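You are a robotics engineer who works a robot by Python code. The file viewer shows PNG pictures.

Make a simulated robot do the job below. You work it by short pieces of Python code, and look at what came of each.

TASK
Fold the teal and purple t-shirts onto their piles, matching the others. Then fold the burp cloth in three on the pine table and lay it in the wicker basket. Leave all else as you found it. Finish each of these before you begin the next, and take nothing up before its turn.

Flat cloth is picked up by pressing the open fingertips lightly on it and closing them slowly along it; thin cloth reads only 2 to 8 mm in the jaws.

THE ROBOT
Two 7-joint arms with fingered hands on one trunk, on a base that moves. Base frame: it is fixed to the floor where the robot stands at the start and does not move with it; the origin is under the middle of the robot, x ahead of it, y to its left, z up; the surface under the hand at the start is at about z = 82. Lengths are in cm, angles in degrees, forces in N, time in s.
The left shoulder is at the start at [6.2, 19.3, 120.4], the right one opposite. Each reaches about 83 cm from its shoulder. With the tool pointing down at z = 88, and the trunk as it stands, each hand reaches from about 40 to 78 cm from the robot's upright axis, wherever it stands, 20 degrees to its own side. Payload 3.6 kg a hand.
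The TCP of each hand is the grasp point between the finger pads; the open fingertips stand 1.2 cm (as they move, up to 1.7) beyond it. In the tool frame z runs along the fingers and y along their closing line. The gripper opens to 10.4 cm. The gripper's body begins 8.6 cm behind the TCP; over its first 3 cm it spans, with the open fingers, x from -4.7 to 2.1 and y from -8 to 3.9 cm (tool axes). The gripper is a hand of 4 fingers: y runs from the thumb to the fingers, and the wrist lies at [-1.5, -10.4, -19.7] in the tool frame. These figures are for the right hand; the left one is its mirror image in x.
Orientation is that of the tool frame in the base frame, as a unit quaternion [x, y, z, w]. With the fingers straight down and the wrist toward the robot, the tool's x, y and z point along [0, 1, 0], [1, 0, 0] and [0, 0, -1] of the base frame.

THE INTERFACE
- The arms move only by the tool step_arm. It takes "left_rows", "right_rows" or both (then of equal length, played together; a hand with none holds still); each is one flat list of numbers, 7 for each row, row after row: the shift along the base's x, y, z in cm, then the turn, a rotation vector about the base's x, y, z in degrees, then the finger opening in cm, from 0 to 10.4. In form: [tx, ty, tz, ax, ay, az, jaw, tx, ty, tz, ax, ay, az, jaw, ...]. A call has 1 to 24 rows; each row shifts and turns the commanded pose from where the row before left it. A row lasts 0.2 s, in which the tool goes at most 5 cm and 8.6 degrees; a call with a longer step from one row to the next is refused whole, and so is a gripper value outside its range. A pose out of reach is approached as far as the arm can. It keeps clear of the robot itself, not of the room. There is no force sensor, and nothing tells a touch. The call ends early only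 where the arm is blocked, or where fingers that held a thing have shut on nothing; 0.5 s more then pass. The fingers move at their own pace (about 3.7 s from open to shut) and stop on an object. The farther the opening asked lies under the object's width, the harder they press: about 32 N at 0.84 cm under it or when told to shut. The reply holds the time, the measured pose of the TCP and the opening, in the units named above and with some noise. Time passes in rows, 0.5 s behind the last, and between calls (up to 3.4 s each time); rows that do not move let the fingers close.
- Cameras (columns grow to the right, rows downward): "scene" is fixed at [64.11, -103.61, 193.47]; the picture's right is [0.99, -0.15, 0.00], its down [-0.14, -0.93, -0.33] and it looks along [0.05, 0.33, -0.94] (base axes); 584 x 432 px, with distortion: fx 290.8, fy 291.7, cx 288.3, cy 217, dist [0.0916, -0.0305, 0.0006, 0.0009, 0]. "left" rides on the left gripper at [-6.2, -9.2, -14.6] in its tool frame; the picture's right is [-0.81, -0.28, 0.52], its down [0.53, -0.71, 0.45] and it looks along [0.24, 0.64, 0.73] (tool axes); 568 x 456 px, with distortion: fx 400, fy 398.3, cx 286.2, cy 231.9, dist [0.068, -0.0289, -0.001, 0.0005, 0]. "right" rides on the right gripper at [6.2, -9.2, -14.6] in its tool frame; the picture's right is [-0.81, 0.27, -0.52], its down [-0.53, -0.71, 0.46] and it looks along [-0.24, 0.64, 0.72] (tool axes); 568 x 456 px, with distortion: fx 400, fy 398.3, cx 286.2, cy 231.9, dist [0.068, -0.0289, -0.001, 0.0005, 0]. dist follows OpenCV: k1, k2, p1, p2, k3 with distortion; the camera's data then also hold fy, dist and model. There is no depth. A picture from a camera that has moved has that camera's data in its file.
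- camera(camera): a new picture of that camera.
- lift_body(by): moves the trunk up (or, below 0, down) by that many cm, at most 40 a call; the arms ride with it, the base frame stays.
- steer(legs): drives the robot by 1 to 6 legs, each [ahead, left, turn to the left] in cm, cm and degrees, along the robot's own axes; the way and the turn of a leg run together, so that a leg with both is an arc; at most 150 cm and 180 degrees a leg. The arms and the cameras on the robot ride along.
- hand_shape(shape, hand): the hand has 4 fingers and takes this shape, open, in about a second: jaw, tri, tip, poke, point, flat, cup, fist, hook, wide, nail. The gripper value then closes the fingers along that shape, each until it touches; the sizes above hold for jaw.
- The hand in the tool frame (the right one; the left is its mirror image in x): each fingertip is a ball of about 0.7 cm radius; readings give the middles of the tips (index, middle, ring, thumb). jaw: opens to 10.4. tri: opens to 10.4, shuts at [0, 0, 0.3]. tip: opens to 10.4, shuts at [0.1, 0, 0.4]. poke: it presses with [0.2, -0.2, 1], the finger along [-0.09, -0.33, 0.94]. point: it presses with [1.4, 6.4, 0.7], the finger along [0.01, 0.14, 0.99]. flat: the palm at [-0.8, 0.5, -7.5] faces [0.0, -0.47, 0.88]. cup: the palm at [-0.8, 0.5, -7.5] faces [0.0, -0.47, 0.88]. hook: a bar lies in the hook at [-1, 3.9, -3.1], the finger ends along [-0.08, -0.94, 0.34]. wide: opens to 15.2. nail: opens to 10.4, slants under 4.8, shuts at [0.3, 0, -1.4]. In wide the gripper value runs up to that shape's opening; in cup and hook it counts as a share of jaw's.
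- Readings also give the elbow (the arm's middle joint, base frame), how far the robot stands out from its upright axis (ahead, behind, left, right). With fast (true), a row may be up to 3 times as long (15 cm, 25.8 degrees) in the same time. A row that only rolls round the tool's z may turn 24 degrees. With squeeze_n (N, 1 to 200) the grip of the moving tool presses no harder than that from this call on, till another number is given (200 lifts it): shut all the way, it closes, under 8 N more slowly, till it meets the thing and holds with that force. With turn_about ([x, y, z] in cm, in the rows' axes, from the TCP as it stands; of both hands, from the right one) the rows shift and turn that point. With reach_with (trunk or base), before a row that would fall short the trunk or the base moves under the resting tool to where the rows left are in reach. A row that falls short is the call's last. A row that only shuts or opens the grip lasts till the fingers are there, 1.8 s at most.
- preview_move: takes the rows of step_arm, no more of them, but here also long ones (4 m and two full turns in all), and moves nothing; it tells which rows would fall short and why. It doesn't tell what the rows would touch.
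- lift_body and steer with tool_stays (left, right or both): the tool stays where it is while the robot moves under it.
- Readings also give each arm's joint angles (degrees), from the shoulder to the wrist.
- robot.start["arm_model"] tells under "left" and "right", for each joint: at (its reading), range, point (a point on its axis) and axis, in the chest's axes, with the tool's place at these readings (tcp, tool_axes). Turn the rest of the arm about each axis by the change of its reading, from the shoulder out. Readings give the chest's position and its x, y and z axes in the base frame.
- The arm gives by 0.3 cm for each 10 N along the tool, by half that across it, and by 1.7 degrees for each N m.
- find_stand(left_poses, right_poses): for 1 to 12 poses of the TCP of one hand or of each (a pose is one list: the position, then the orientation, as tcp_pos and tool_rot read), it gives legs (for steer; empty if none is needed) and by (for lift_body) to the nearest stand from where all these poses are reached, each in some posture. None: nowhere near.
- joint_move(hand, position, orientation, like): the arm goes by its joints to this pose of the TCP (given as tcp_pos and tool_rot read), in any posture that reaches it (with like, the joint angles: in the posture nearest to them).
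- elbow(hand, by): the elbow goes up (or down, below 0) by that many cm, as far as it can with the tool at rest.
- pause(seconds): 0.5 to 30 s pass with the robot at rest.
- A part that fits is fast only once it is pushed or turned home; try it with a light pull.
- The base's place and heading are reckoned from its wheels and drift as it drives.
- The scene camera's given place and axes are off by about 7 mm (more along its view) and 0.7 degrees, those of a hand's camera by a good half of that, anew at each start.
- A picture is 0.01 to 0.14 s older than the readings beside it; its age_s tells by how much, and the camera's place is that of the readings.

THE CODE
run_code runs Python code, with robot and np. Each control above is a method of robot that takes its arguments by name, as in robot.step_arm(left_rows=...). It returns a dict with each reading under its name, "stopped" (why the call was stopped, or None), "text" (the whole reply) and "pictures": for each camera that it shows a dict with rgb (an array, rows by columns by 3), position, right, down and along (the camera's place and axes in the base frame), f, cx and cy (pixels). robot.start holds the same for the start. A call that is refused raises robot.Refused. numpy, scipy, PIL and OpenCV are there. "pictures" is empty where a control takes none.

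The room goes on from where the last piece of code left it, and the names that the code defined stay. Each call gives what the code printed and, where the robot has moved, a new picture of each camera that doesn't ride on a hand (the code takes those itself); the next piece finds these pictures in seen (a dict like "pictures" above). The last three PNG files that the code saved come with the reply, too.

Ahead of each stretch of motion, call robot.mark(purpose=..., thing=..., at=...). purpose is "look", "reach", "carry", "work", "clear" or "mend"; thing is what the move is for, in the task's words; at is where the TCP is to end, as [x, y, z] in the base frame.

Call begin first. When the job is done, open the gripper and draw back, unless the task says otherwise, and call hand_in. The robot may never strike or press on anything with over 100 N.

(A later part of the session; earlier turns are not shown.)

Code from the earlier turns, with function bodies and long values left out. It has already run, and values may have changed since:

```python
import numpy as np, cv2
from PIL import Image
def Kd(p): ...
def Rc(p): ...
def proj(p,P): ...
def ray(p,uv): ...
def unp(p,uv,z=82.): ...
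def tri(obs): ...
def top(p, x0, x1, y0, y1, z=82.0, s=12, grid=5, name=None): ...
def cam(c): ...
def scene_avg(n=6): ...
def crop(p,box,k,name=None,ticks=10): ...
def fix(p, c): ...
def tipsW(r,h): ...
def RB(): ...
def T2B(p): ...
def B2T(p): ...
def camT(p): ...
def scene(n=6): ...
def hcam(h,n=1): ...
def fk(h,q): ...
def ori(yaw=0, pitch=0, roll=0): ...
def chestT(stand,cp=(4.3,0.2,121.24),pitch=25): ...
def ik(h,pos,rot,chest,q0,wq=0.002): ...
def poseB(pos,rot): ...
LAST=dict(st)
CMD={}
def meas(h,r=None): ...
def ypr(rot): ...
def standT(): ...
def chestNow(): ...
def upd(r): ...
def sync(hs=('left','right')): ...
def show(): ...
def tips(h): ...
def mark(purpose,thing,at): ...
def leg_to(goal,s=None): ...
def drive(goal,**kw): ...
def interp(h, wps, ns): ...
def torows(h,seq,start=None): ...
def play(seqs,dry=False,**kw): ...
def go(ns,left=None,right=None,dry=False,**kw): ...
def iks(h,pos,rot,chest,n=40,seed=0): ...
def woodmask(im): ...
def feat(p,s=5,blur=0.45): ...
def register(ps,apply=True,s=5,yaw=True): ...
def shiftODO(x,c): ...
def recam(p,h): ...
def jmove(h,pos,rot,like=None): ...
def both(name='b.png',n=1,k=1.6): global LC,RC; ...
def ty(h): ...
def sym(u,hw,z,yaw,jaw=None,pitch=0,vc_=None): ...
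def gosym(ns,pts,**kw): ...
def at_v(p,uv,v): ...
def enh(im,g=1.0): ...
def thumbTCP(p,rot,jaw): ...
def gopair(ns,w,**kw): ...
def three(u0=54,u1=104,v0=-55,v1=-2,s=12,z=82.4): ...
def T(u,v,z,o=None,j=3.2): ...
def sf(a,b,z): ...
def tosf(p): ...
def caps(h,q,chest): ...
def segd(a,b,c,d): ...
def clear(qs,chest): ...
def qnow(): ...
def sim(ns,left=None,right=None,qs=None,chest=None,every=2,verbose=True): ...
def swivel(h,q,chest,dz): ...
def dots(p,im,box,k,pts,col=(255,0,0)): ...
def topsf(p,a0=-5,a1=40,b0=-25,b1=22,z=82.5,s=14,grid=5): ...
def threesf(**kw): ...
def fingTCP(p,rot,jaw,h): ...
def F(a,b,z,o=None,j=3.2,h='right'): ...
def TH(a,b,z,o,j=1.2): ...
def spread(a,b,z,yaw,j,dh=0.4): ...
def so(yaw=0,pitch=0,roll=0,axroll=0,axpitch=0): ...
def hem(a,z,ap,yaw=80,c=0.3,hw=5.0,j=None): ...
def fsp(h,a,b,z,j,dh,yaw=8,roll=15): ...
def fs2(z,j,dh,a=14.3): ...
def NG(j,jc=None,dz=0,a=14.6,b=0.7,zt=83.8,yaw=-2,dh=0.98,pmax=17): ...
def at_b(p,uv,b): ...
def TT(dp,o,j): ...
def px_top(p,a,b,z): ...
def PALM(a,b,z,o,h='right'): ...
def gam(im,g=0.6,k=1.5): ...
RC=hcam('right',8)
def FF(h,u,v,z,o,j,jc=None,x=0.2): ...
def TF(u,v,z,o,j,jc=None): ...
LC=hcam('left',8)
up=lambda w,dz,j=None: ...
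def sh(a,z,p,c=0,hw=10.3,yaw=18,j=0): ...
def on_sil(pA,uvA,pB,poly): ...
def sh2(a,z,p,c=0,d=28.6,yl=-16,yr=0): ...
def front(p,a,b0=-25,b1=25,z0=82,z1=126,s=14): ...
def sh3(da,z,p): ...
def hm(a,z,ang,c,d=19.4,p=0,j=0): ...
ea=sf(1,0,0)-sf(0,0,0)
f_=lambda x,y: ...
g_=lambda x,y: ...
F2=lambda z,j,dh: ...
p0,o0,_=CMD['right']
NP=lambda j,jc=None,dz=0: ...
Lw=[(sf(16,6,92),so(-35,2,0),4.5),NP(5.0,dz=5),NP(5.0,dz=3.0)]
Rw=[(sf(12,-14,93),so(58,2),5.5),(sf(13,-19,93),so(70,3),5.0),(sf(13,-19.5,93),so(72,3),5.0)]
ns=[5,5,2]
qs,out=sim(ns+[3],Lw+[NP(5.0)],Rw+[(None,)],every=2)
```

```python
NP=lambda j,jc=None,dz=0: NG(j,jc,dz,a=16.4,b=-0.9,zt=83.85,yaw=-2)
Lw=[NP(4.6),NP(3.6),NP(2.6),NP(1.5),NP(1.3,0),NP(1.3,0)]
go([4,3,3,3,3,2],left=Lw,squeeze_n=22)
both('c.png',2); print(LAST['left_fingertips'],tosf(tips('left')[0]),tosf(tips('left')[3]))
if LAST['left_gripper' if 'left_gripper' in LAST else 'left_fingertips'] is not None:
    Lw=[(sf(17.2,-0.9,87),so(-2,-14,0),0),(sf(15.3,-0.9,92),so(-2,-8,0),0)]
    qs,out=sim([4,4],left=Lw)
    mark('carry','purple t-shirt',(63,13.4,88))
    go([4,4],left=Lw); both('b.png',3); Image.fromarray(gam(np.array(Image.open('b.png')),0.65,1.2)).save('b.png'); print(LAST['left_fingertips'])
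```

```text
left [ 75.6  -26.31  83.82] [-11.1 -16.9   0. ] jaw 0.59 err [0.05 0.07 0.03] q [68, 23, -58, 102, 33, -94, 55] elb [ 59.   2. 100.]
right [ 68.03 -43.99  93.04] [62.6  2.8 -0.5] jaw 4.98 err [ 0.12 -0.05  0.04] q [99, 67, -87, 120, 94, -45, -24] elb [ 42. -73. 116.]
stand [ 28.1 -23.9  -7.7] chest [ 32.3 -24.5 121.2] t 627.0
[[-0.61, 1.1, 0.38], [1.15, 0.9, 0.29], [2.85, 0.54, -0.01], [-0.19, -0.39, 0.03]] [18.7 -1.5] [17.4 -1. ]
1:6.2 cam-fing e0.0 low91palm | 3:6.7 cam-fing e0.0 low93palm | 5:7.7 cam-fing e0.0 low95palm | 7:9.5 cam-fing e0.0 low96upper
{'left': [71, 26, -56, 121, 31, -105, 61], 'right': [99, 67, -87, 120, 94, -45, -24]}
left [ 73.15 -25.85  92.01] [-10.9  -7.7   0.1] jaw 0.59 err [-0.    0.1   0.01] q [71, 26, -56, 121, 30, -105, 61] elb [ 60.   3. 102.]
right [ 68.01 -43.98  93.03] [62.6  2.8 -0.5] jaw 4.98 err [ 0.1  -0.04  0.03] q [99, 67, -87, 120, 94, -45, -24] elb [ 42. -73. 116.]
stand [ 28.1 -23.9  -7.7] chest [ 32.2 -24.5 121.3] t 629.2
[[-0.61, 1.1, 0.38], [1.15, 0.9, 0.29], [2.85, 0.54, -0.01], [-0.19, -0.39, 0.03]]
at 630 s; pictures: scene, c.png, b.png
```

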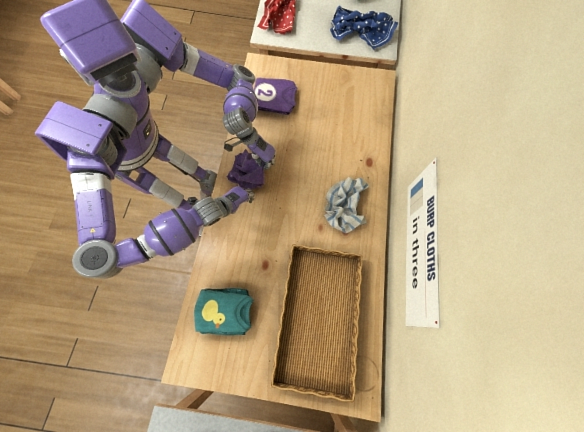

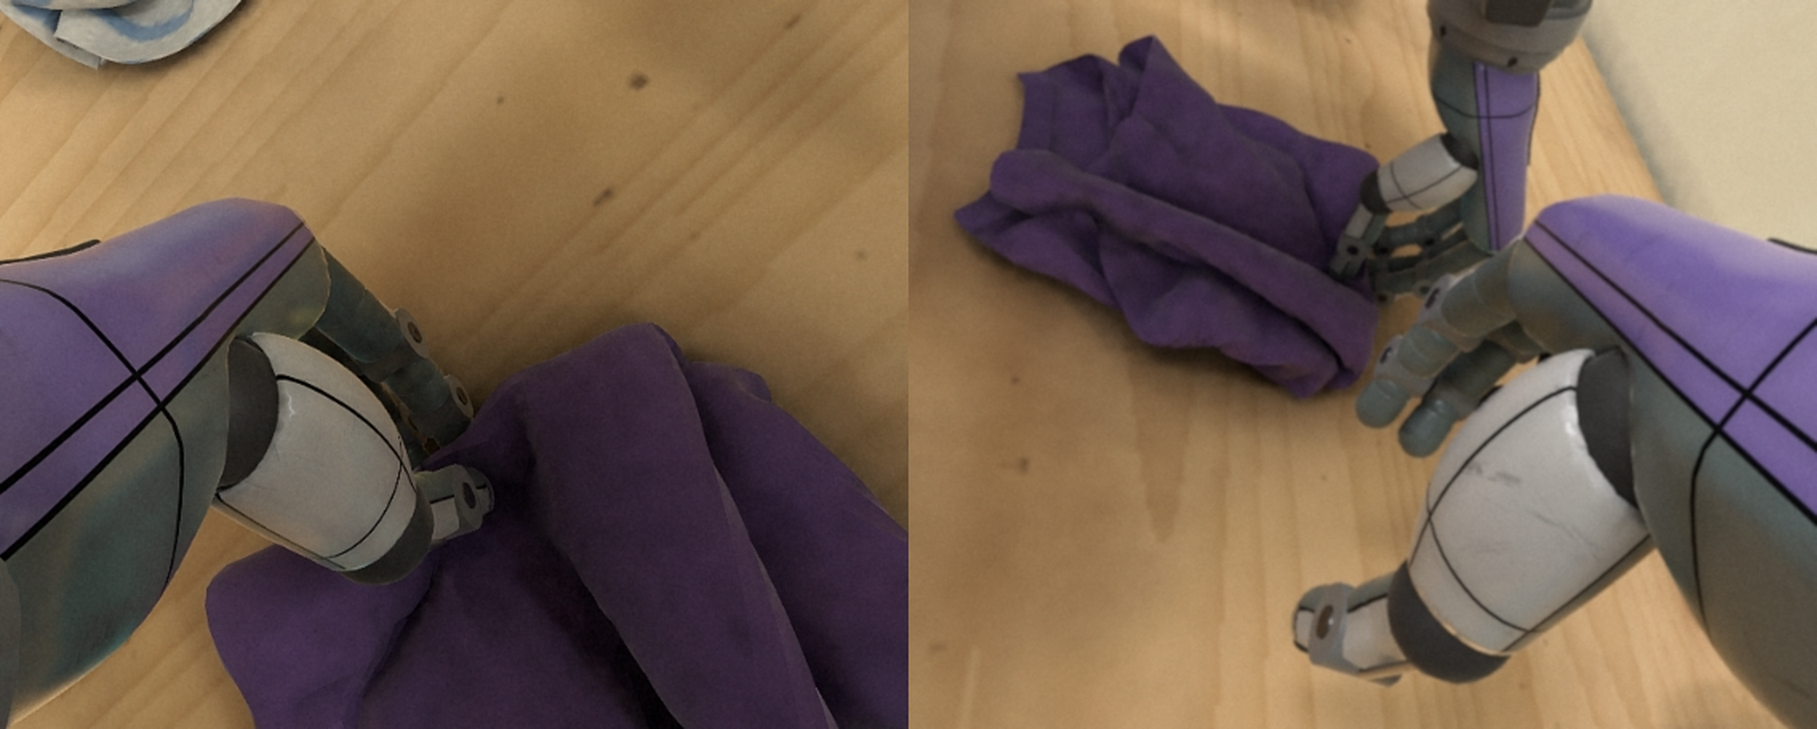

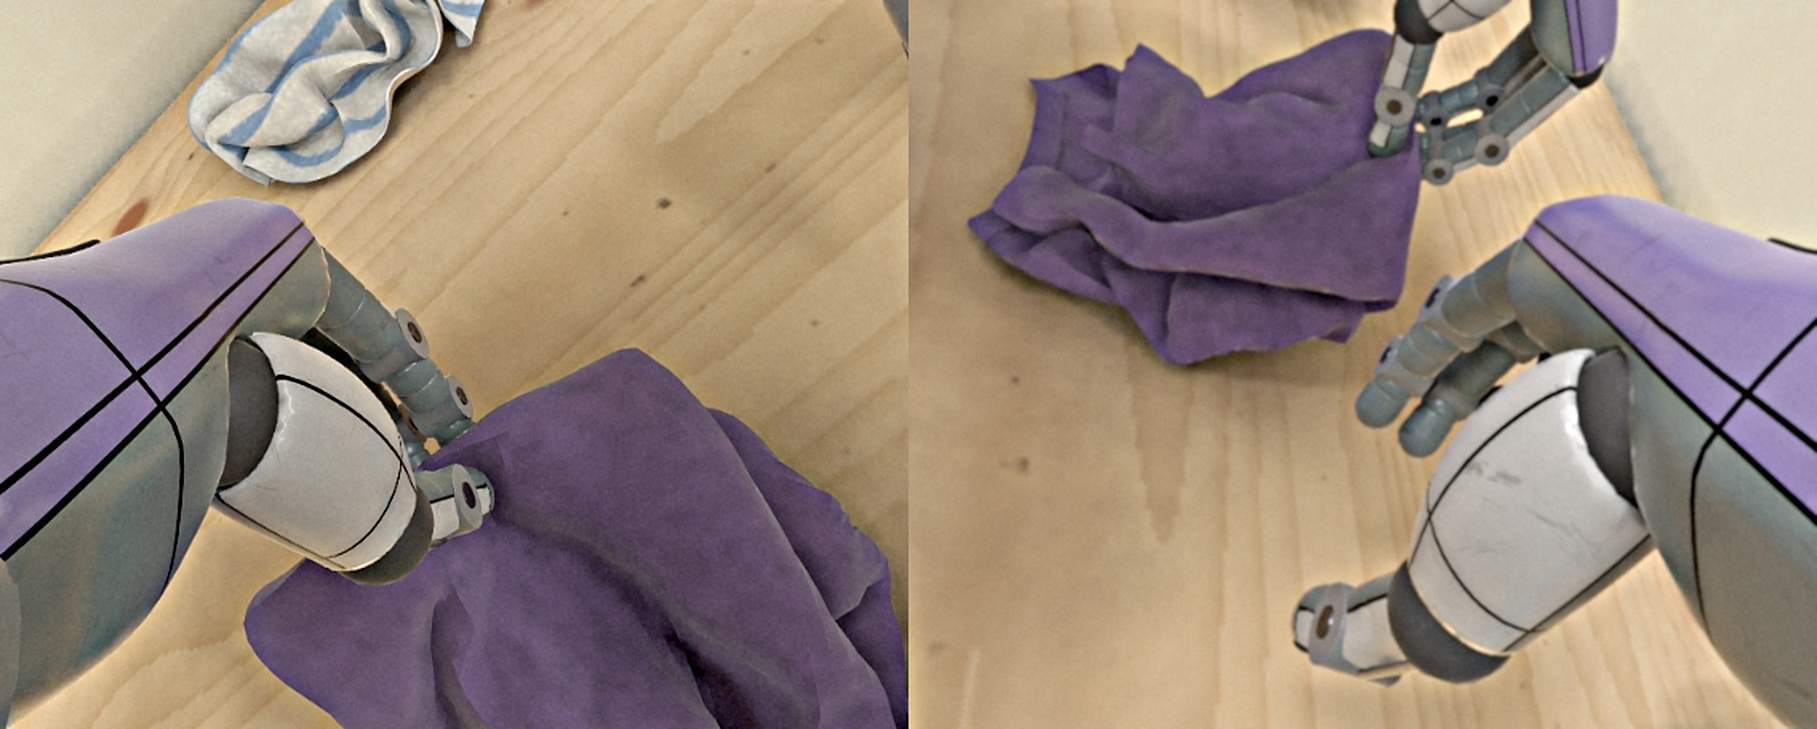

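```python
Lw=[(sf(12.8,-0.9,98),so(-2,5,0),0),(sf(11.8,-0.9,104.5),so(-2,20,0),0)]
Rw=[(sf(13.5,-20,95),so(78,6,0),5),(sf(13,-21,96.5),so(85,10,0),5)]
ns=[4,5]
qs,out=sim(ns,Lw,Rw); r=go(ns,Lw,Rw,dry=True)
if min(o[1] for o in out)>0 and max(o[4] for o in out)<0.3 and 'every row' in r['text']:
    go(ns,Lw,Rw); both('b.png',2); S=scene(6); Image.fromarray(gam(crop(S,(200,110,300,220),8),0.6,1.2)).save('c.png'); print(LAST['left_fingertips'])
```

```text
0:10.9 cam-fing e0.0 low96upper | 2:12.6 palm-fing e0.0 low97upper | 4:13.2 fing-fing e0.0 low97upper | 6:13.8 fing-fing e0.0 low100upper | 8:14.1 fing-fing e1.1 low102palm
{'left': [95, 30, -73, 144, 25, -115, 84], 'right': [97, 69, -80, 113, 118, -53, -54]}
left rows 9 max step 1.76 3.3
right rows 9 max step 0.61 1.7
left hand would fall short: row 8, 9 (row 8: joint 4, 6 at its end (1 is at the shoulder); short by 0.9 cm and 2.0 degrees; the last pose is in reach with the trunk moved by 5.0 cm; with reach_with the robot looks for a place from which the rows are in reach)
left fingertips at the last pose, as now bent (base frame): [[60.6, -45.6, 104.5], [61.2, -43.9, 104.5], [61.6, -42.2, 104.7], [59.4, -44.4, 104.4]]
right fingertips at the last pose, as now bent (base frame): [[53.2, -60.0, 96.7], [54.7, -60.9, 96.7], [56.0, -61.7, 97.1], [50.4, -65.8, 95.7]]
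at 630 s; pictures: scene
```

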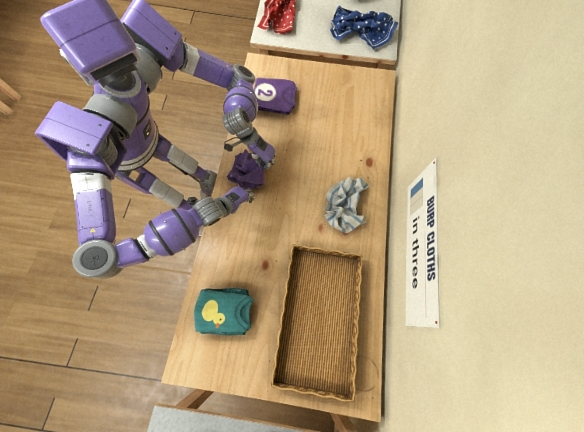

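```python
Lw=[(sf(14.3,-0.9,98),so(-2,4,0),0),(sf(15.5,-0.9,104.5),so(-2,18,0),0)]
Rw=[(sf(15,-20,95),so(78,6,0),5),(sf(16.5,-21,96.5),so(85,10,0),5)]
ns=[4,5]
qs,out=sim(ns,Lw,Rw); r=go(ns,Lw,Rw,dry=True)
if min(o[1] for o in out)>0 and max(o[4] for o in out)<0.3 and 'every row' in r['text']:
    go(ns,Lw,Rw); both('b.png',2); S=scene(6); Image.fromarray(gam(crop(S,(200,110,300,220),8),0.6,1.2)).save('c.png'); print(LAST['left_fingertips'])
```

```text
0:10.9 cam-fing e0.0 low96upper | 2:12.6 palm-fing e0.0 low97upper | 4:13.2 fing-fing e0.0 low98upper | 6:13.8 fing-fing e0.0 low99upper | 8:14.6 fing-fing e0.0 low100upper
{'left': [80, 27, -57, 139, 17, -112, 65], 'right': [97, 64, -79, 104, 119, -56, -57]}
left rows 9 max step 1.62 3.0
right rows 9 max step 0.82 1.7
every row is in reach
left fingertips at the last pose, as now bent (base frame): [[63.9, -47.2, 104.5], [64.5, -45.5, 104.5], [64.9, -43.8, 104.6], [62.7, -46.1, 104.4]]
right fingertips at the last pose, as now bent (base frame): [[56.3, -61.5, 96.7], [57.8, -62.4, 96.7], [59.2, -63.2, 97.1], [53.5, -67.3, 95.7]]
left [ 73.43 -25.9  104.54] [-11.   18.    0.3] jaw 0.59 err [0.08 0.08 0.04] q [80, 27, -57, 139, 17, -113, 65] elb [ 63.   3. 105.]
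right [ 71.27 -45.92  96.59] [75.8 10.  -0. ] jaw 4.98 err [0.15 0.06 0.09] q [99, 64, -81, 104, 120, -55, -57] elb [ 44. -73. 116.]
stand [ 28.1 -23.9  -7.7] chest [ 32.3 -24.5 121.2] t 632.4
[[-0.61, 1.1, 0.38], [1.15, 0.9, 0.29], [2.85, 0.54, -0.01], [-0.19, -0.39, 0.03]]
at 636 s; pictures: scene, b.png, c.png
```

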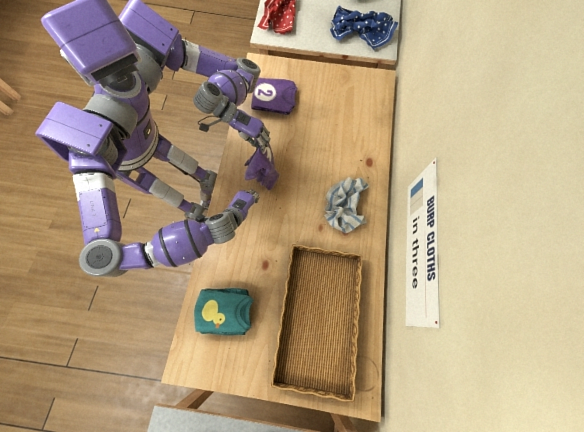

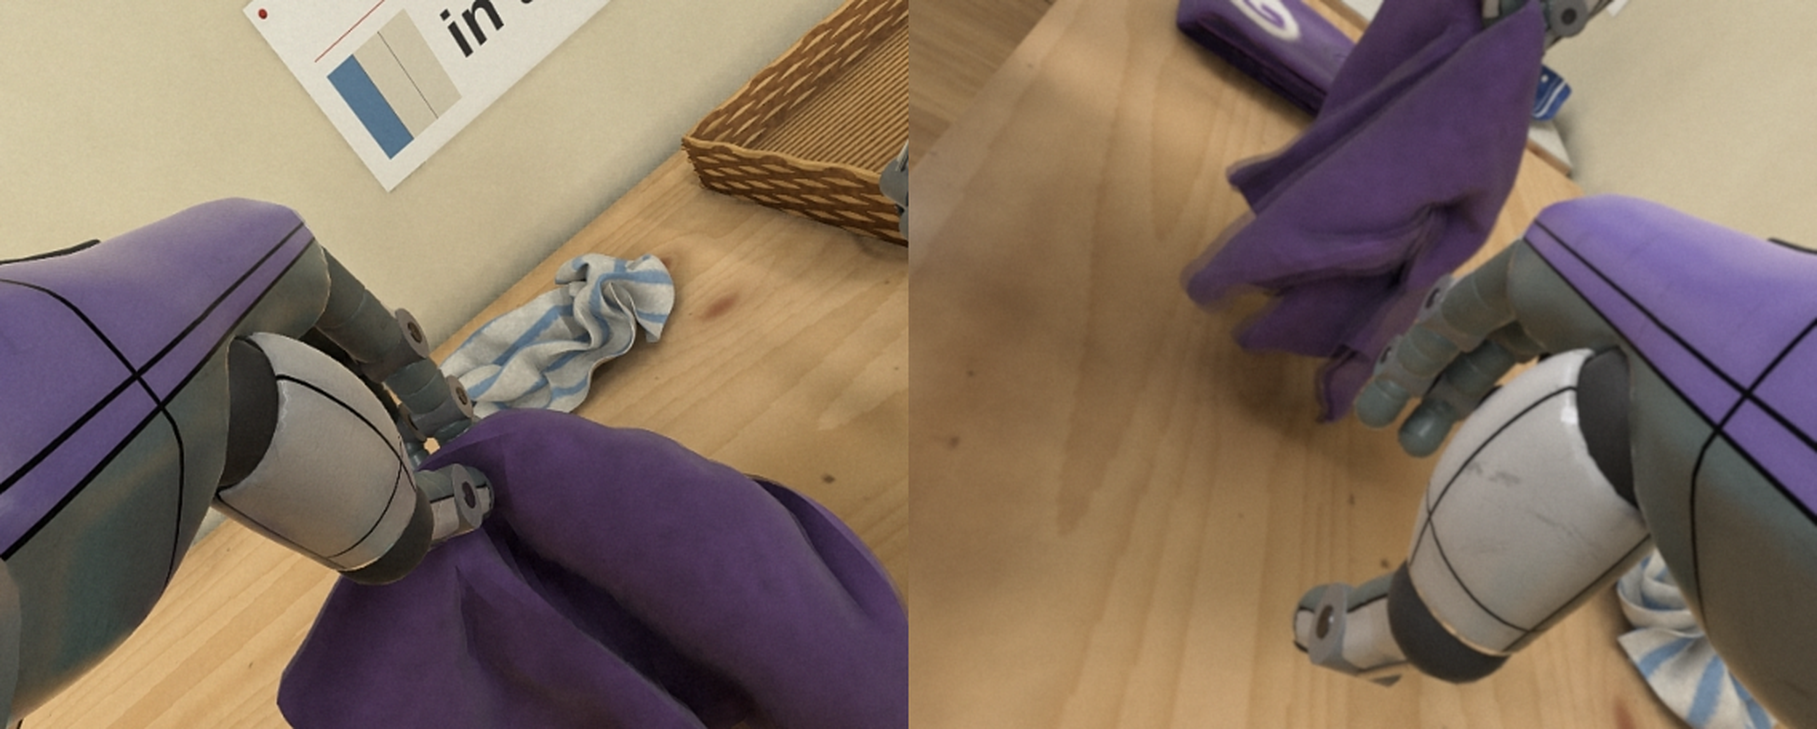

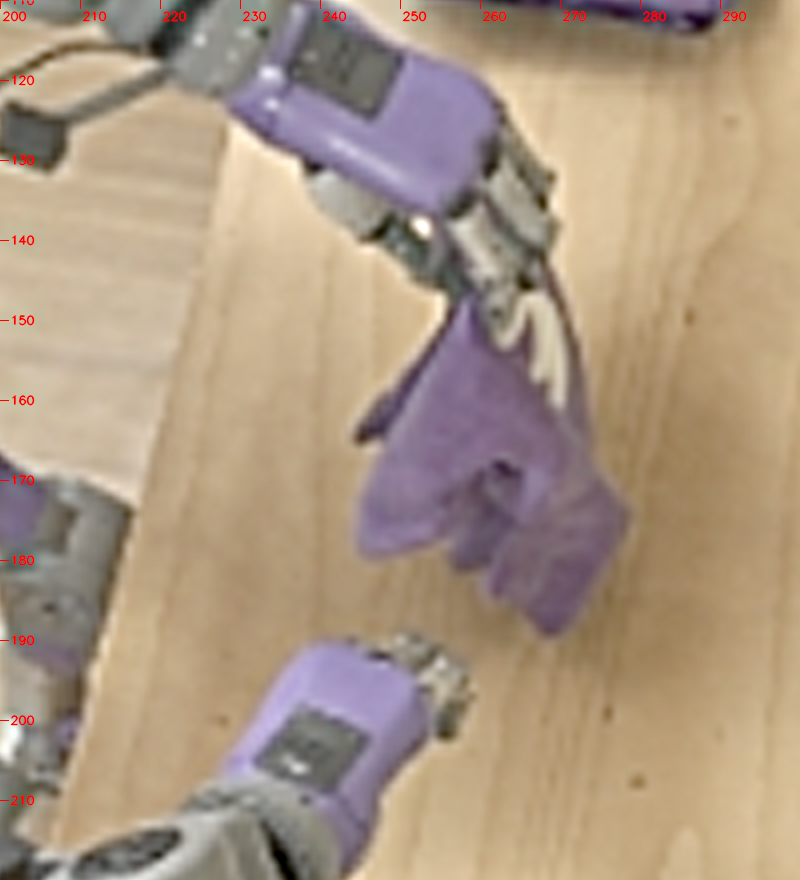

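```python
both('b.png',5); S=scene(10)
Image.fromarray(gam(crop(S,(235,130,290,200),14),0.6,1.4)).save('c.png')
Image.fromarray(gam(crop(RC,(150,0,430,290),3.6,ticks=20),0.5,1.5)).save('a.png')
Image.fromarray(gam(np.array(Image.open('b.png')),0.6,1.2)).save('b.png')
```

```text
at 636 s; pictures: c.png, a.png, b.png
```

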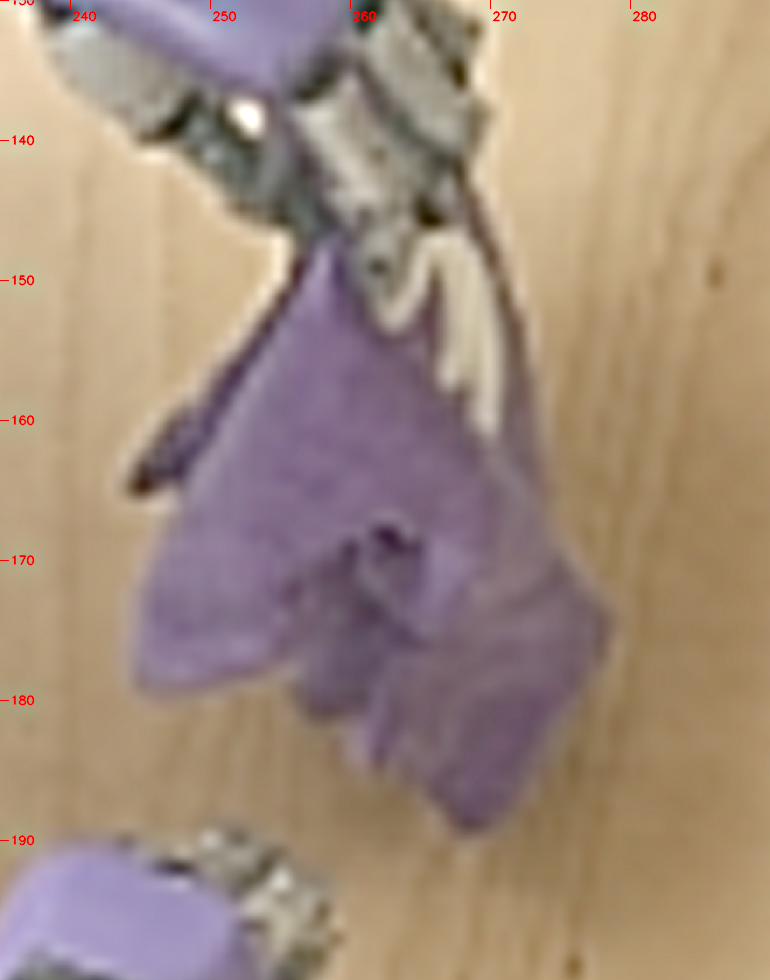

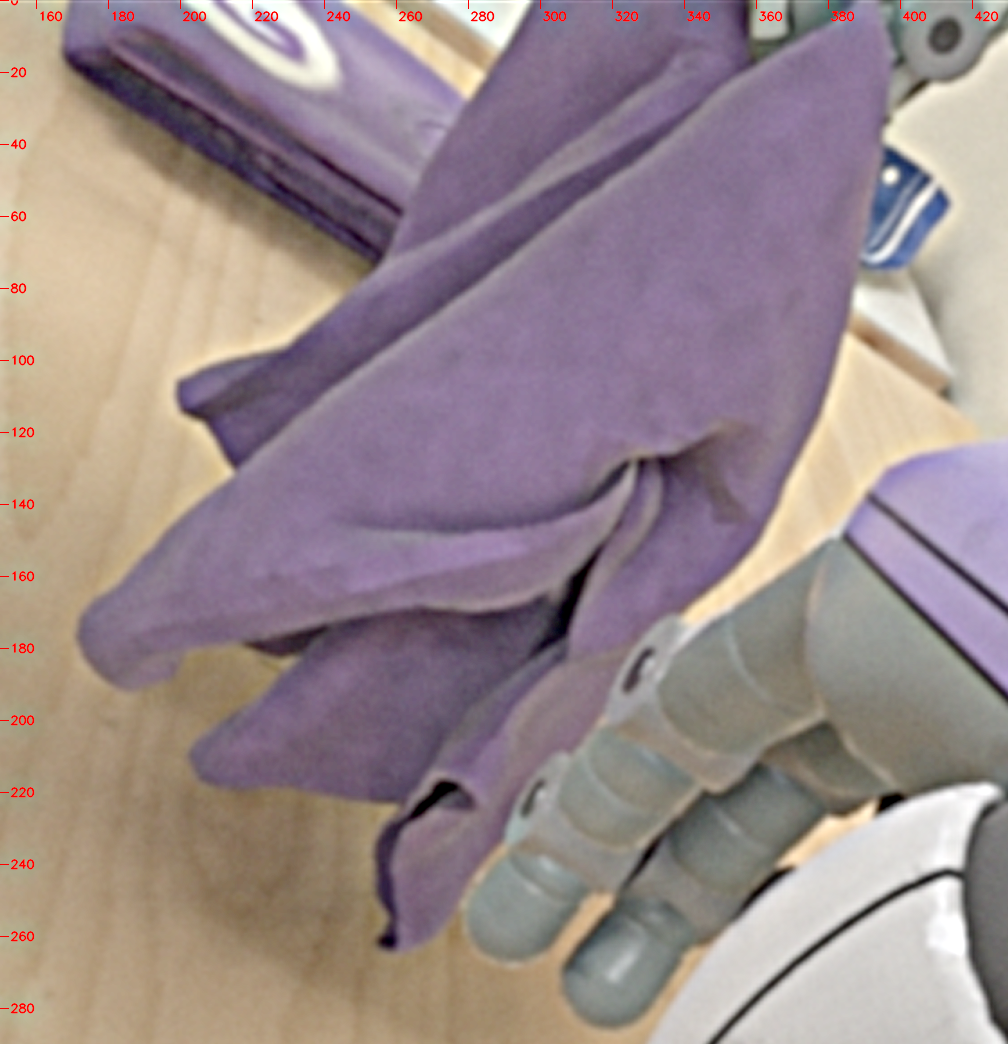

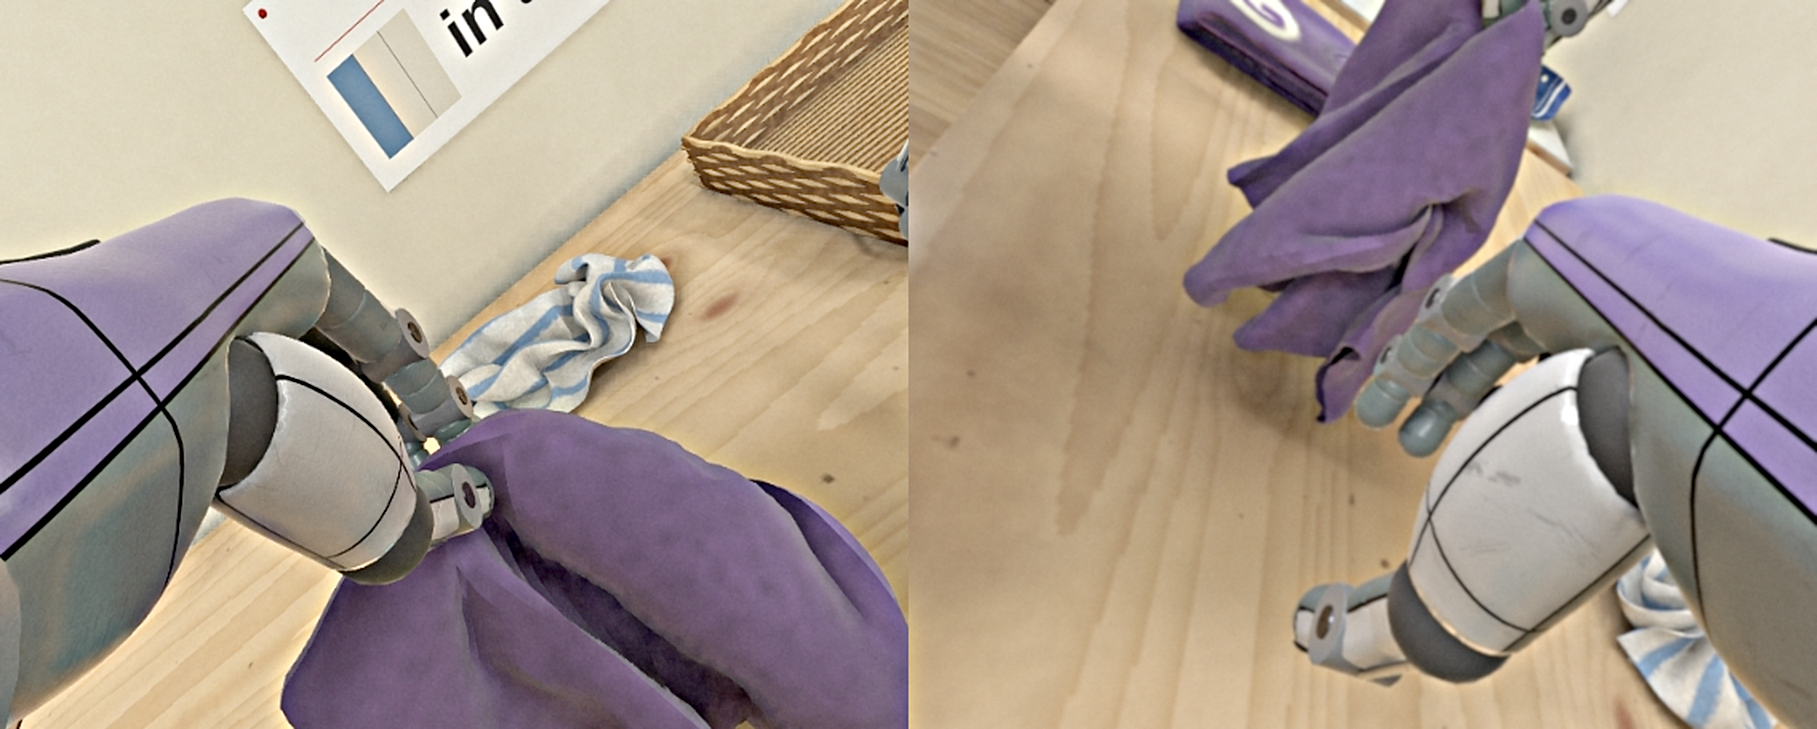

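```python
for n_,p1,p2 in (('sleeve tip',(257,262),(268.5,189)),('cuff',(272,217),(262,185)),('cuff b',(256,235),(262,185)),('neck R',(203,213),(257,181)),('hem R',(178,184),(245.5,179)),('hem L',(200,109),(244.5,164.5)),('nose R',(325,128),(262.5,168)),('armpit',(308,183),(265,176))):
    X,e=tri([(RC,np.array(p1,float)),(S,np.array(p2,float))]); print(n_,tosf(X),round(X[2],1),e)
for z in (88,91,94,97): print(z,tosf(unp(S,[[278,174.5]],z)[0]),tosf(unp(S,[[273,168]],z)[0]))
print([np.r_[tosf(t),round(t[2],1)] for t in tips('right')], tosf(RC['position']),RC['position'][2])
```

```text
sleeve tip [19.9 -6.5] 83.7 [array([-0.3, -1.3]), array([0.1, 0.3])]
cuff [17.8 -7.9] 90.0 [array([1.1, 3.7]), array([-0.4, -0.7])]
cuff b [17.6 -7.2] 87.4 [array([-0.7, -2.5]), array([0.3, 0.5])]
neck R [13.8 -4.1] 83.3 [array([0.8, 2. ]), array([-0.3, -0.4])]
hem R [10.3 -6.6] 87.3 [array([-0.1, -0.2]), array([0., 0.])]
hem L [ 9.  -2.7] 91.8 [array([0.6, 1. ]), array([-0.2, -0.1])]
nose R [17.4 -4.5] 97.2 [array([1.3, 3.3]), array([-0.5, -0.5])]
armpit [18.7 -5.6] 93.3 [array([0., 0.]), array([-0., -0.])]
88 [22.2 -0.9] [19.3  1.2]
91 [22.8 -2.4] [20.  -0.3]
94 [23.3 -3.8] [20.6 -1.8]
97 [23.9 -5.3] [21.3 -3.3]
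[array([ 16.3, -17.6,  96.7]), array([ 18. , -17.8,  96.7]), array([ 19.6, -17.9,  97.2]), array([ 16.4, -24.1,  95.7])] [  9.4 -31.8] 109.274221896307
at 636 s; pictures: none, as the robot has not moved
```

```python
Lw=[(sf(17.8,0,102.3),so(-2,14,0),0),(sf(21.5,1.2,98.7),so(-2,8,0),0),(sf(26.5,2.4,93.2),so(-2,0,0),0)]
Rw=[(sf(17.5,-21,96.5),so(85,10,0),5),(sf(20,-20.5,96),so(83,9,0),5),(sf(23,-19.5,95),so(80,8,0),5)]
ns=[3,4,4]
qs,out=sim(ns,Lw,Rw); r=go(ns,Lw,Rw,dry=True)
if min(o[1] for o in out)>0 and max(o[4] for o in out)<0.3 and 'every row' in r['text']:
    mark('mend','purple t-shirt',sf(32,3,84.8))
    go(ns,Lw,Rw); both('b.png',3); S=scene(6); Image.fromarray(gam(crop(S,(225,120,315,220),9),0.6,1.2)).save('c.png'); print(LAST['left_fingertips'])
    Image.fromarray(gam(np.array(Image.open('b.png')),0.6,1.2)).save('b.png')
```

```text
0:14.8 fing-fing e0.0 low99upper | 2:15.2 thumb-fing e0.0 low99upper | 4:15.3 thumb-fing e0.0 low99upper | 6:15.1 cam-fing e0.0 low99upper | 8:13.8 cam-fing e0.0 low99upper | 10:12.3 cam-fing e0.0 low98upper
{'left': [77, 27, -54, 104, 29, -88, 51], 'right': [101, 54, -83, 91, 117, -55, -54]}
left rows 11 max step 2.1 2.0
right rows 11 max step 0.9 0.8
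every row is in reach
left fingertips at the last pose, as now bent (base frame): [[75.1, -49.1, 92.8], [75.8, -47.4, 92.9], [76.3, -45.8, 93.2], [74.0, -48.0, 93.2]]
right fingertips at the last pose, as now bent (base frame): [[63.1, -63.2, 95.1], [64.5, -64.2, 95.1], [65.8, -65.1, 95.5], [59.7, -68.8, 94.3]]
left [ 84.81 -24.42  93.17] [-11.    0.2   0.1] jaw 0.59 err [ 0.08  0.06 -0.03] q [77, 27, -54, 104, 29, -88, 51] elb [ 62.   3. 104.]
right [ 77.98 -45.53  95.  ] [71.1  8.  -0.2] jaw 4.98 err [0.2  0.01 0.  ] q [99, 53, -81, 90, 116, -56, -55] elb [ 48. -70. 115.]
stand [ 28.1 -23.9  -7.7] chest [ 32.3 -24.5 121.3] t 638.2
[[-0.61, 1.1, 0.38], [1.15, 0.9, 0.29], [2.85, 0.54, -0.01], [-0.19, -0.39, 0.03]]
at 638 s; pictures: scene, c.png, b.png
```

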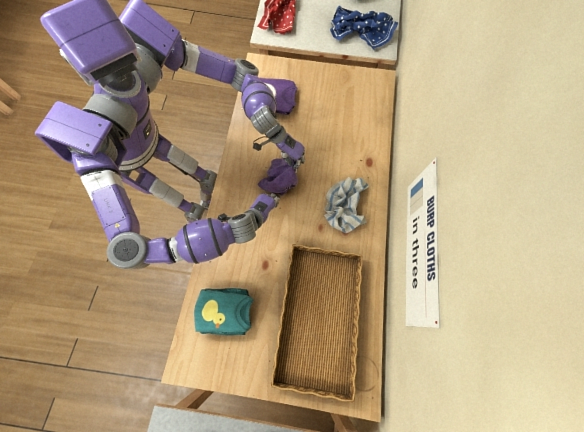

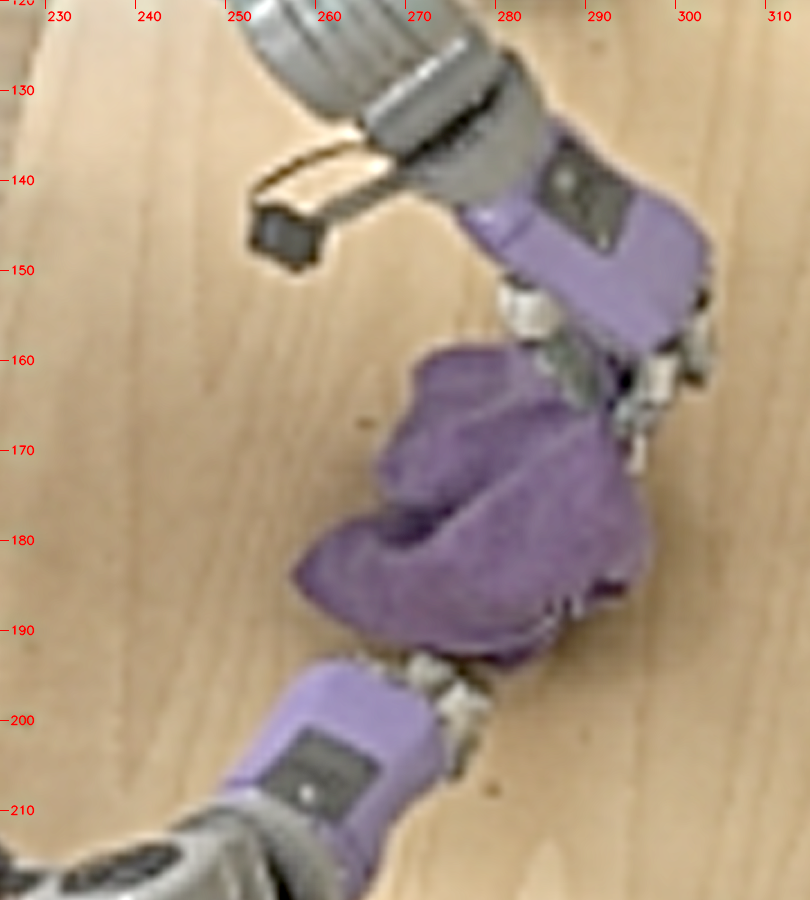

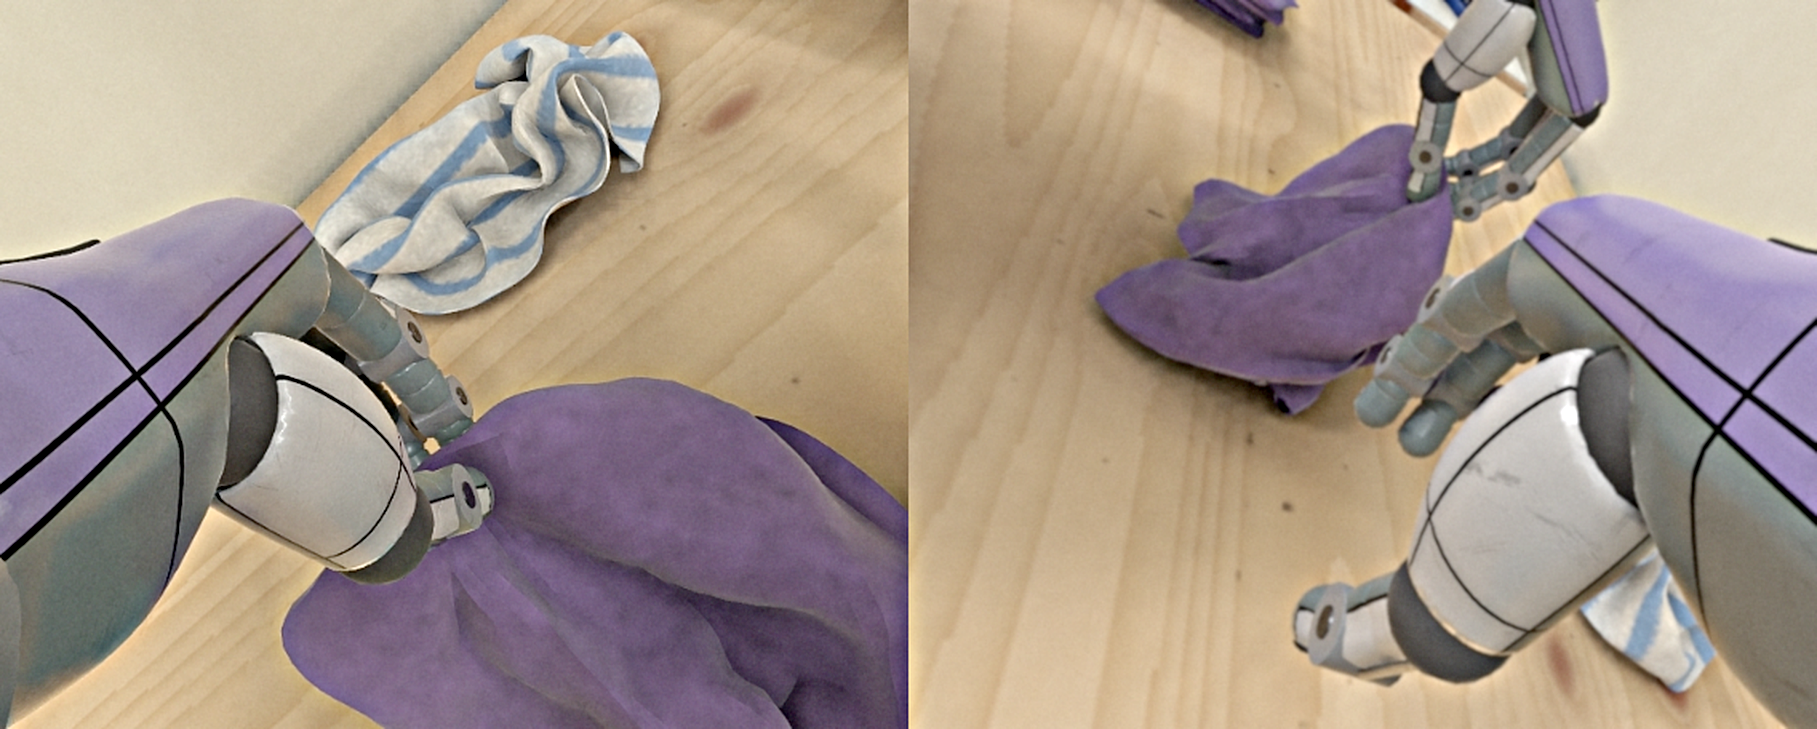

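```python
show(); both('b.png',4); S=scene(8)
Image.fromarray(gam(crop(RC,(90,60,370,290),4.2,ticks=20),0.5,1.5)).save('c.png')
Image.fromarray(np.hstack([gam(topsf(p,a0=8,a1=38,b0=-14,b1=12,s=23,z=83,grid=2),0.6,1.3) for p in (S,RC)])).save('a.png')
print(LAST['left_fingertips'])
```

```text
left [ 84.81 -24.42  93.17] [-11.    0.2   0.1] jaw 0.59 err [ 0.08  0.06 -0.03] q [77, 27, -54, 104, 29, -88, 51] elb [ 62.   3. 104.]
right [ 77.98 -45.53  95.  ] [71.1  8.  -0.2] jaw 4.98 err [0.2  0.01 0.  ] q [99, 53, -81, 90, 116, -56, -55] elb [ 48. -70. 115.]
stand [ 28.1 -23.9  -7.7] chest [ 32.3 -24.5 121.3] t 638.2
[[-0.61, 1.1, 0.38], [1.15, 0.9, 0.29], [2.85, 0.54, -0.01], [-0.19, -0.39, 0.03]]
at 638 s; pictures: b.png, c.png, a.png
```

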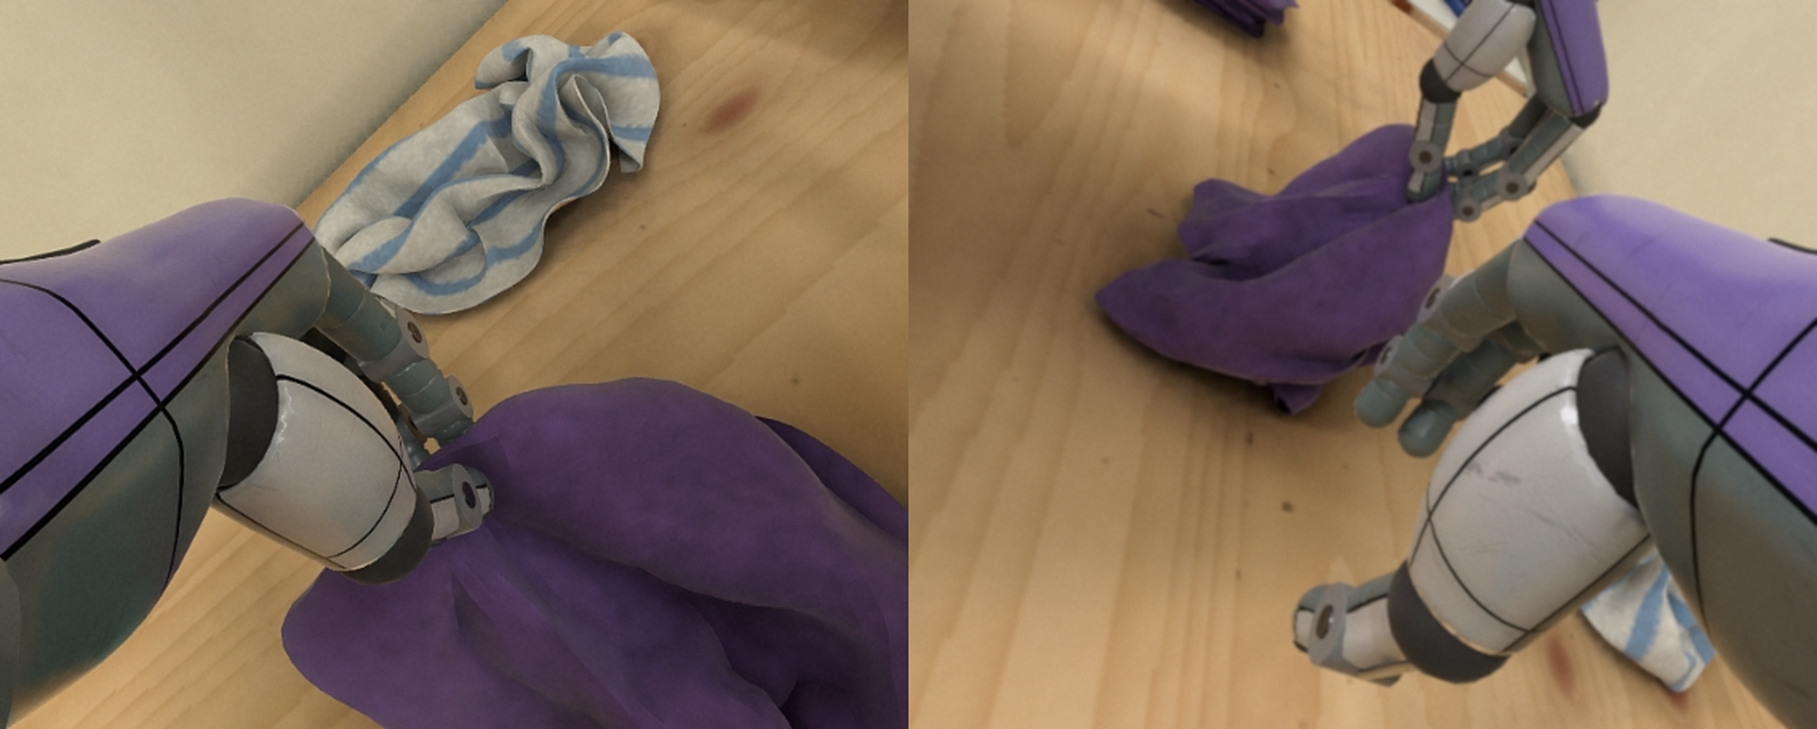

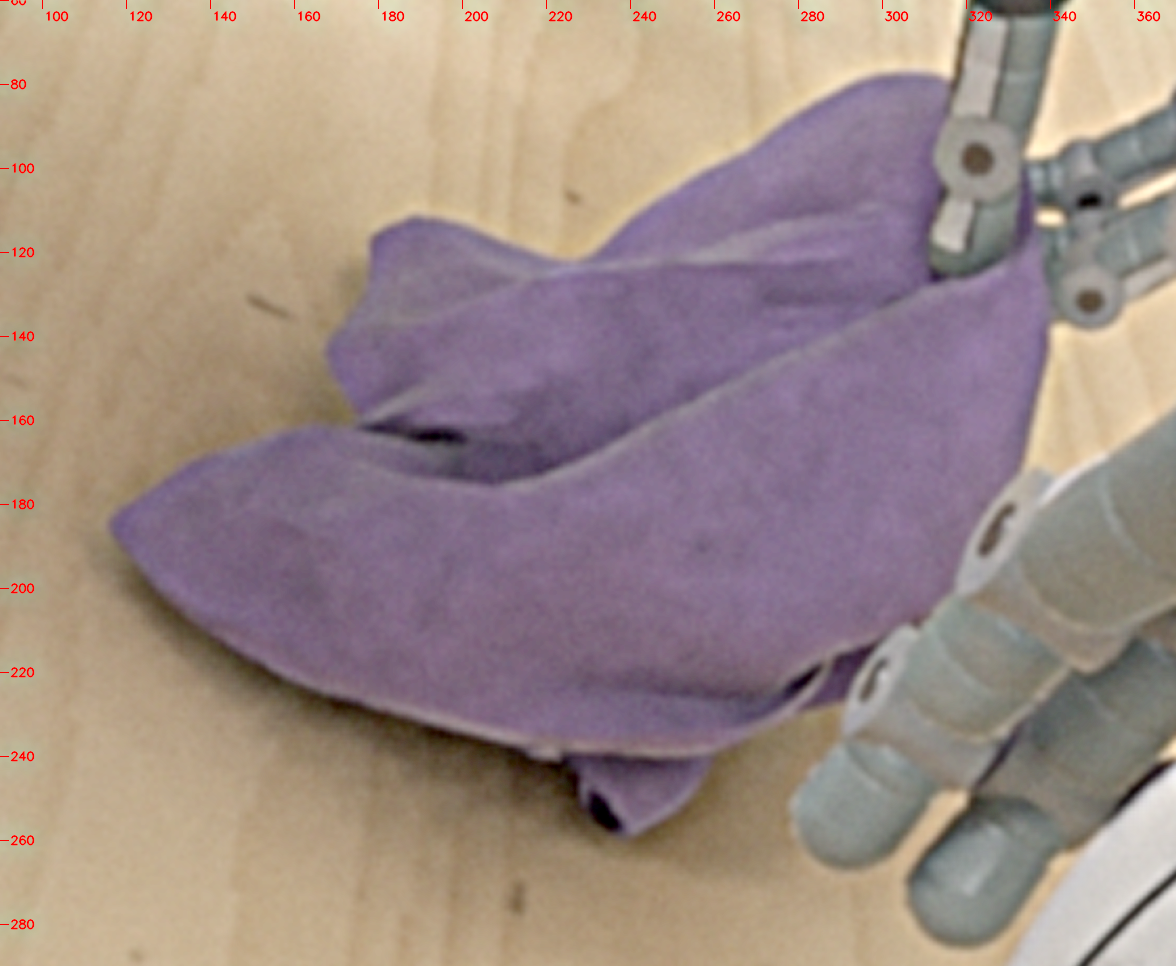

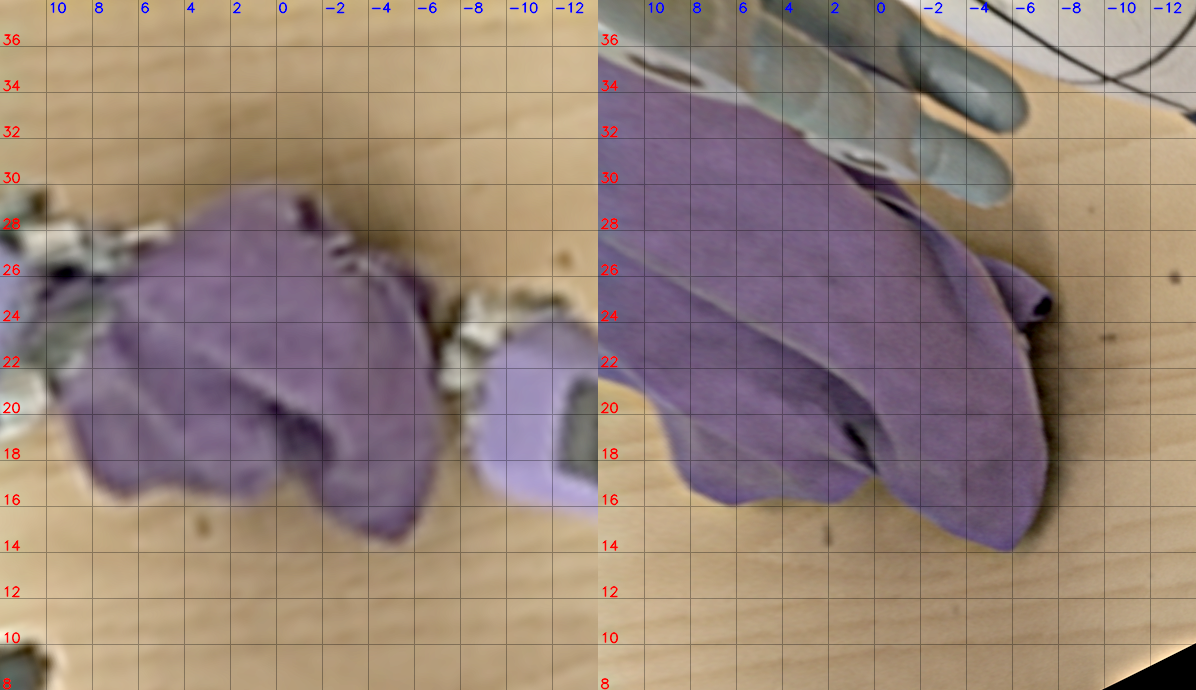

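```python
Lw=[(sf(30.5,3,88.8),so(-2,-5,0),0),(sf(32.3,3,86.3),so(-2,-8,0),0),(sf(32.5,3,86.2),so(-2,-8,0),4.0),(sf(31.5,4.5,91),so(-15,-4,0),4.0),(sf(19,11,91),so(-60,3,0),3.8)]
Rw=[(sf(22,-18,94),so(76,7,0),4.6),(sf(20,-16,93),so(72,6,0),4.4),(sf(18,-13,91.5),so(68,4,0),4.0),(None,),(None,)]
ns=[4,3,8,3,7]
qs,out=sim(ns,Lw,Rw,every=3); r=go(ns,Lw,Rw,dry=True)
if min(o[1] for o in out)>0.5 and max(o[4] for o in out)<0.3 and 'every row' in r['text']:
    go(ns,Lw,Rw); both('b.png',3); Image.fromarray(gam(np.array(Image.open('b.png')),0.65,1.2)).save('b.png')
    S=scene(8); Image.fromarray(np.hstack([gam(topsf(p,a0=10,a1=40,b0=-12,b1=16,s=22,z=83.5,grid=2),0.6,1.3) for p in (S,LC,RC)])).save('a.png')
```

```text
0:11.4 cam-fing e0.0 low98palm | 3:9.2 cam-fing e0.0 low94palm | 6:7.1 cam-fing e0.0 low92palm | 9:6.1 cam-fing e0.0 low92palm | 12:5.5 cam-fing e0.0 low92palm | 15:6.2 cam-fing e0.0 low93palm | 18:10.8 cam-fing e0.0 low97palm | 21:15.1 fing-fing e0.0 low96palm | 24:15.7 fing-fing e0.0 low96palm
{'left': [65, 52, -43, 106, 80, -64, -24], 'right': [100, 52, -90, 110, 86, -42, -12]}
left rows 25 max step 2.94 6.5
right rows 25 max step 1.15 1.4
every row is in reach
left fingertips at the last pose, as now bent (base frame): [[71.0, -38.1, 90.6], [72.8, -37.8, 90.7], [74.5, -37.3, 91.0], [71.4, -36.6, 91.0]]
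right fingertips at the last pose, as now bent (base frame): [[62.1, -55.5, 91.4], [63.2, -56.8, 91.4], [64.3, -58.0, 91.8], [57.6, -60.3, 91.0]]
left [ 78.73 -14.65  91.06] [-69.2   3.5   0.4] jaw 3.72 err [0.02 0.14 0.06] q [67, 54, -46, 106, 81, -61, -24] elb [ 55.  16. 107.]
right [ 74.04 -38.33  91.53] [59.1  4.  -0.3] jaw 4.06 err [ 0.15 -0.    0.03] q [103, 52, -94, 110, 87, -40, -13] elb [ 49. -69. 116.]
stand [ 28.1 -23.9  -7.7] chest [ 32.2 -24.5 121.3] t 644.5
at 644 s; pictures: scene, b.png, a.png
```

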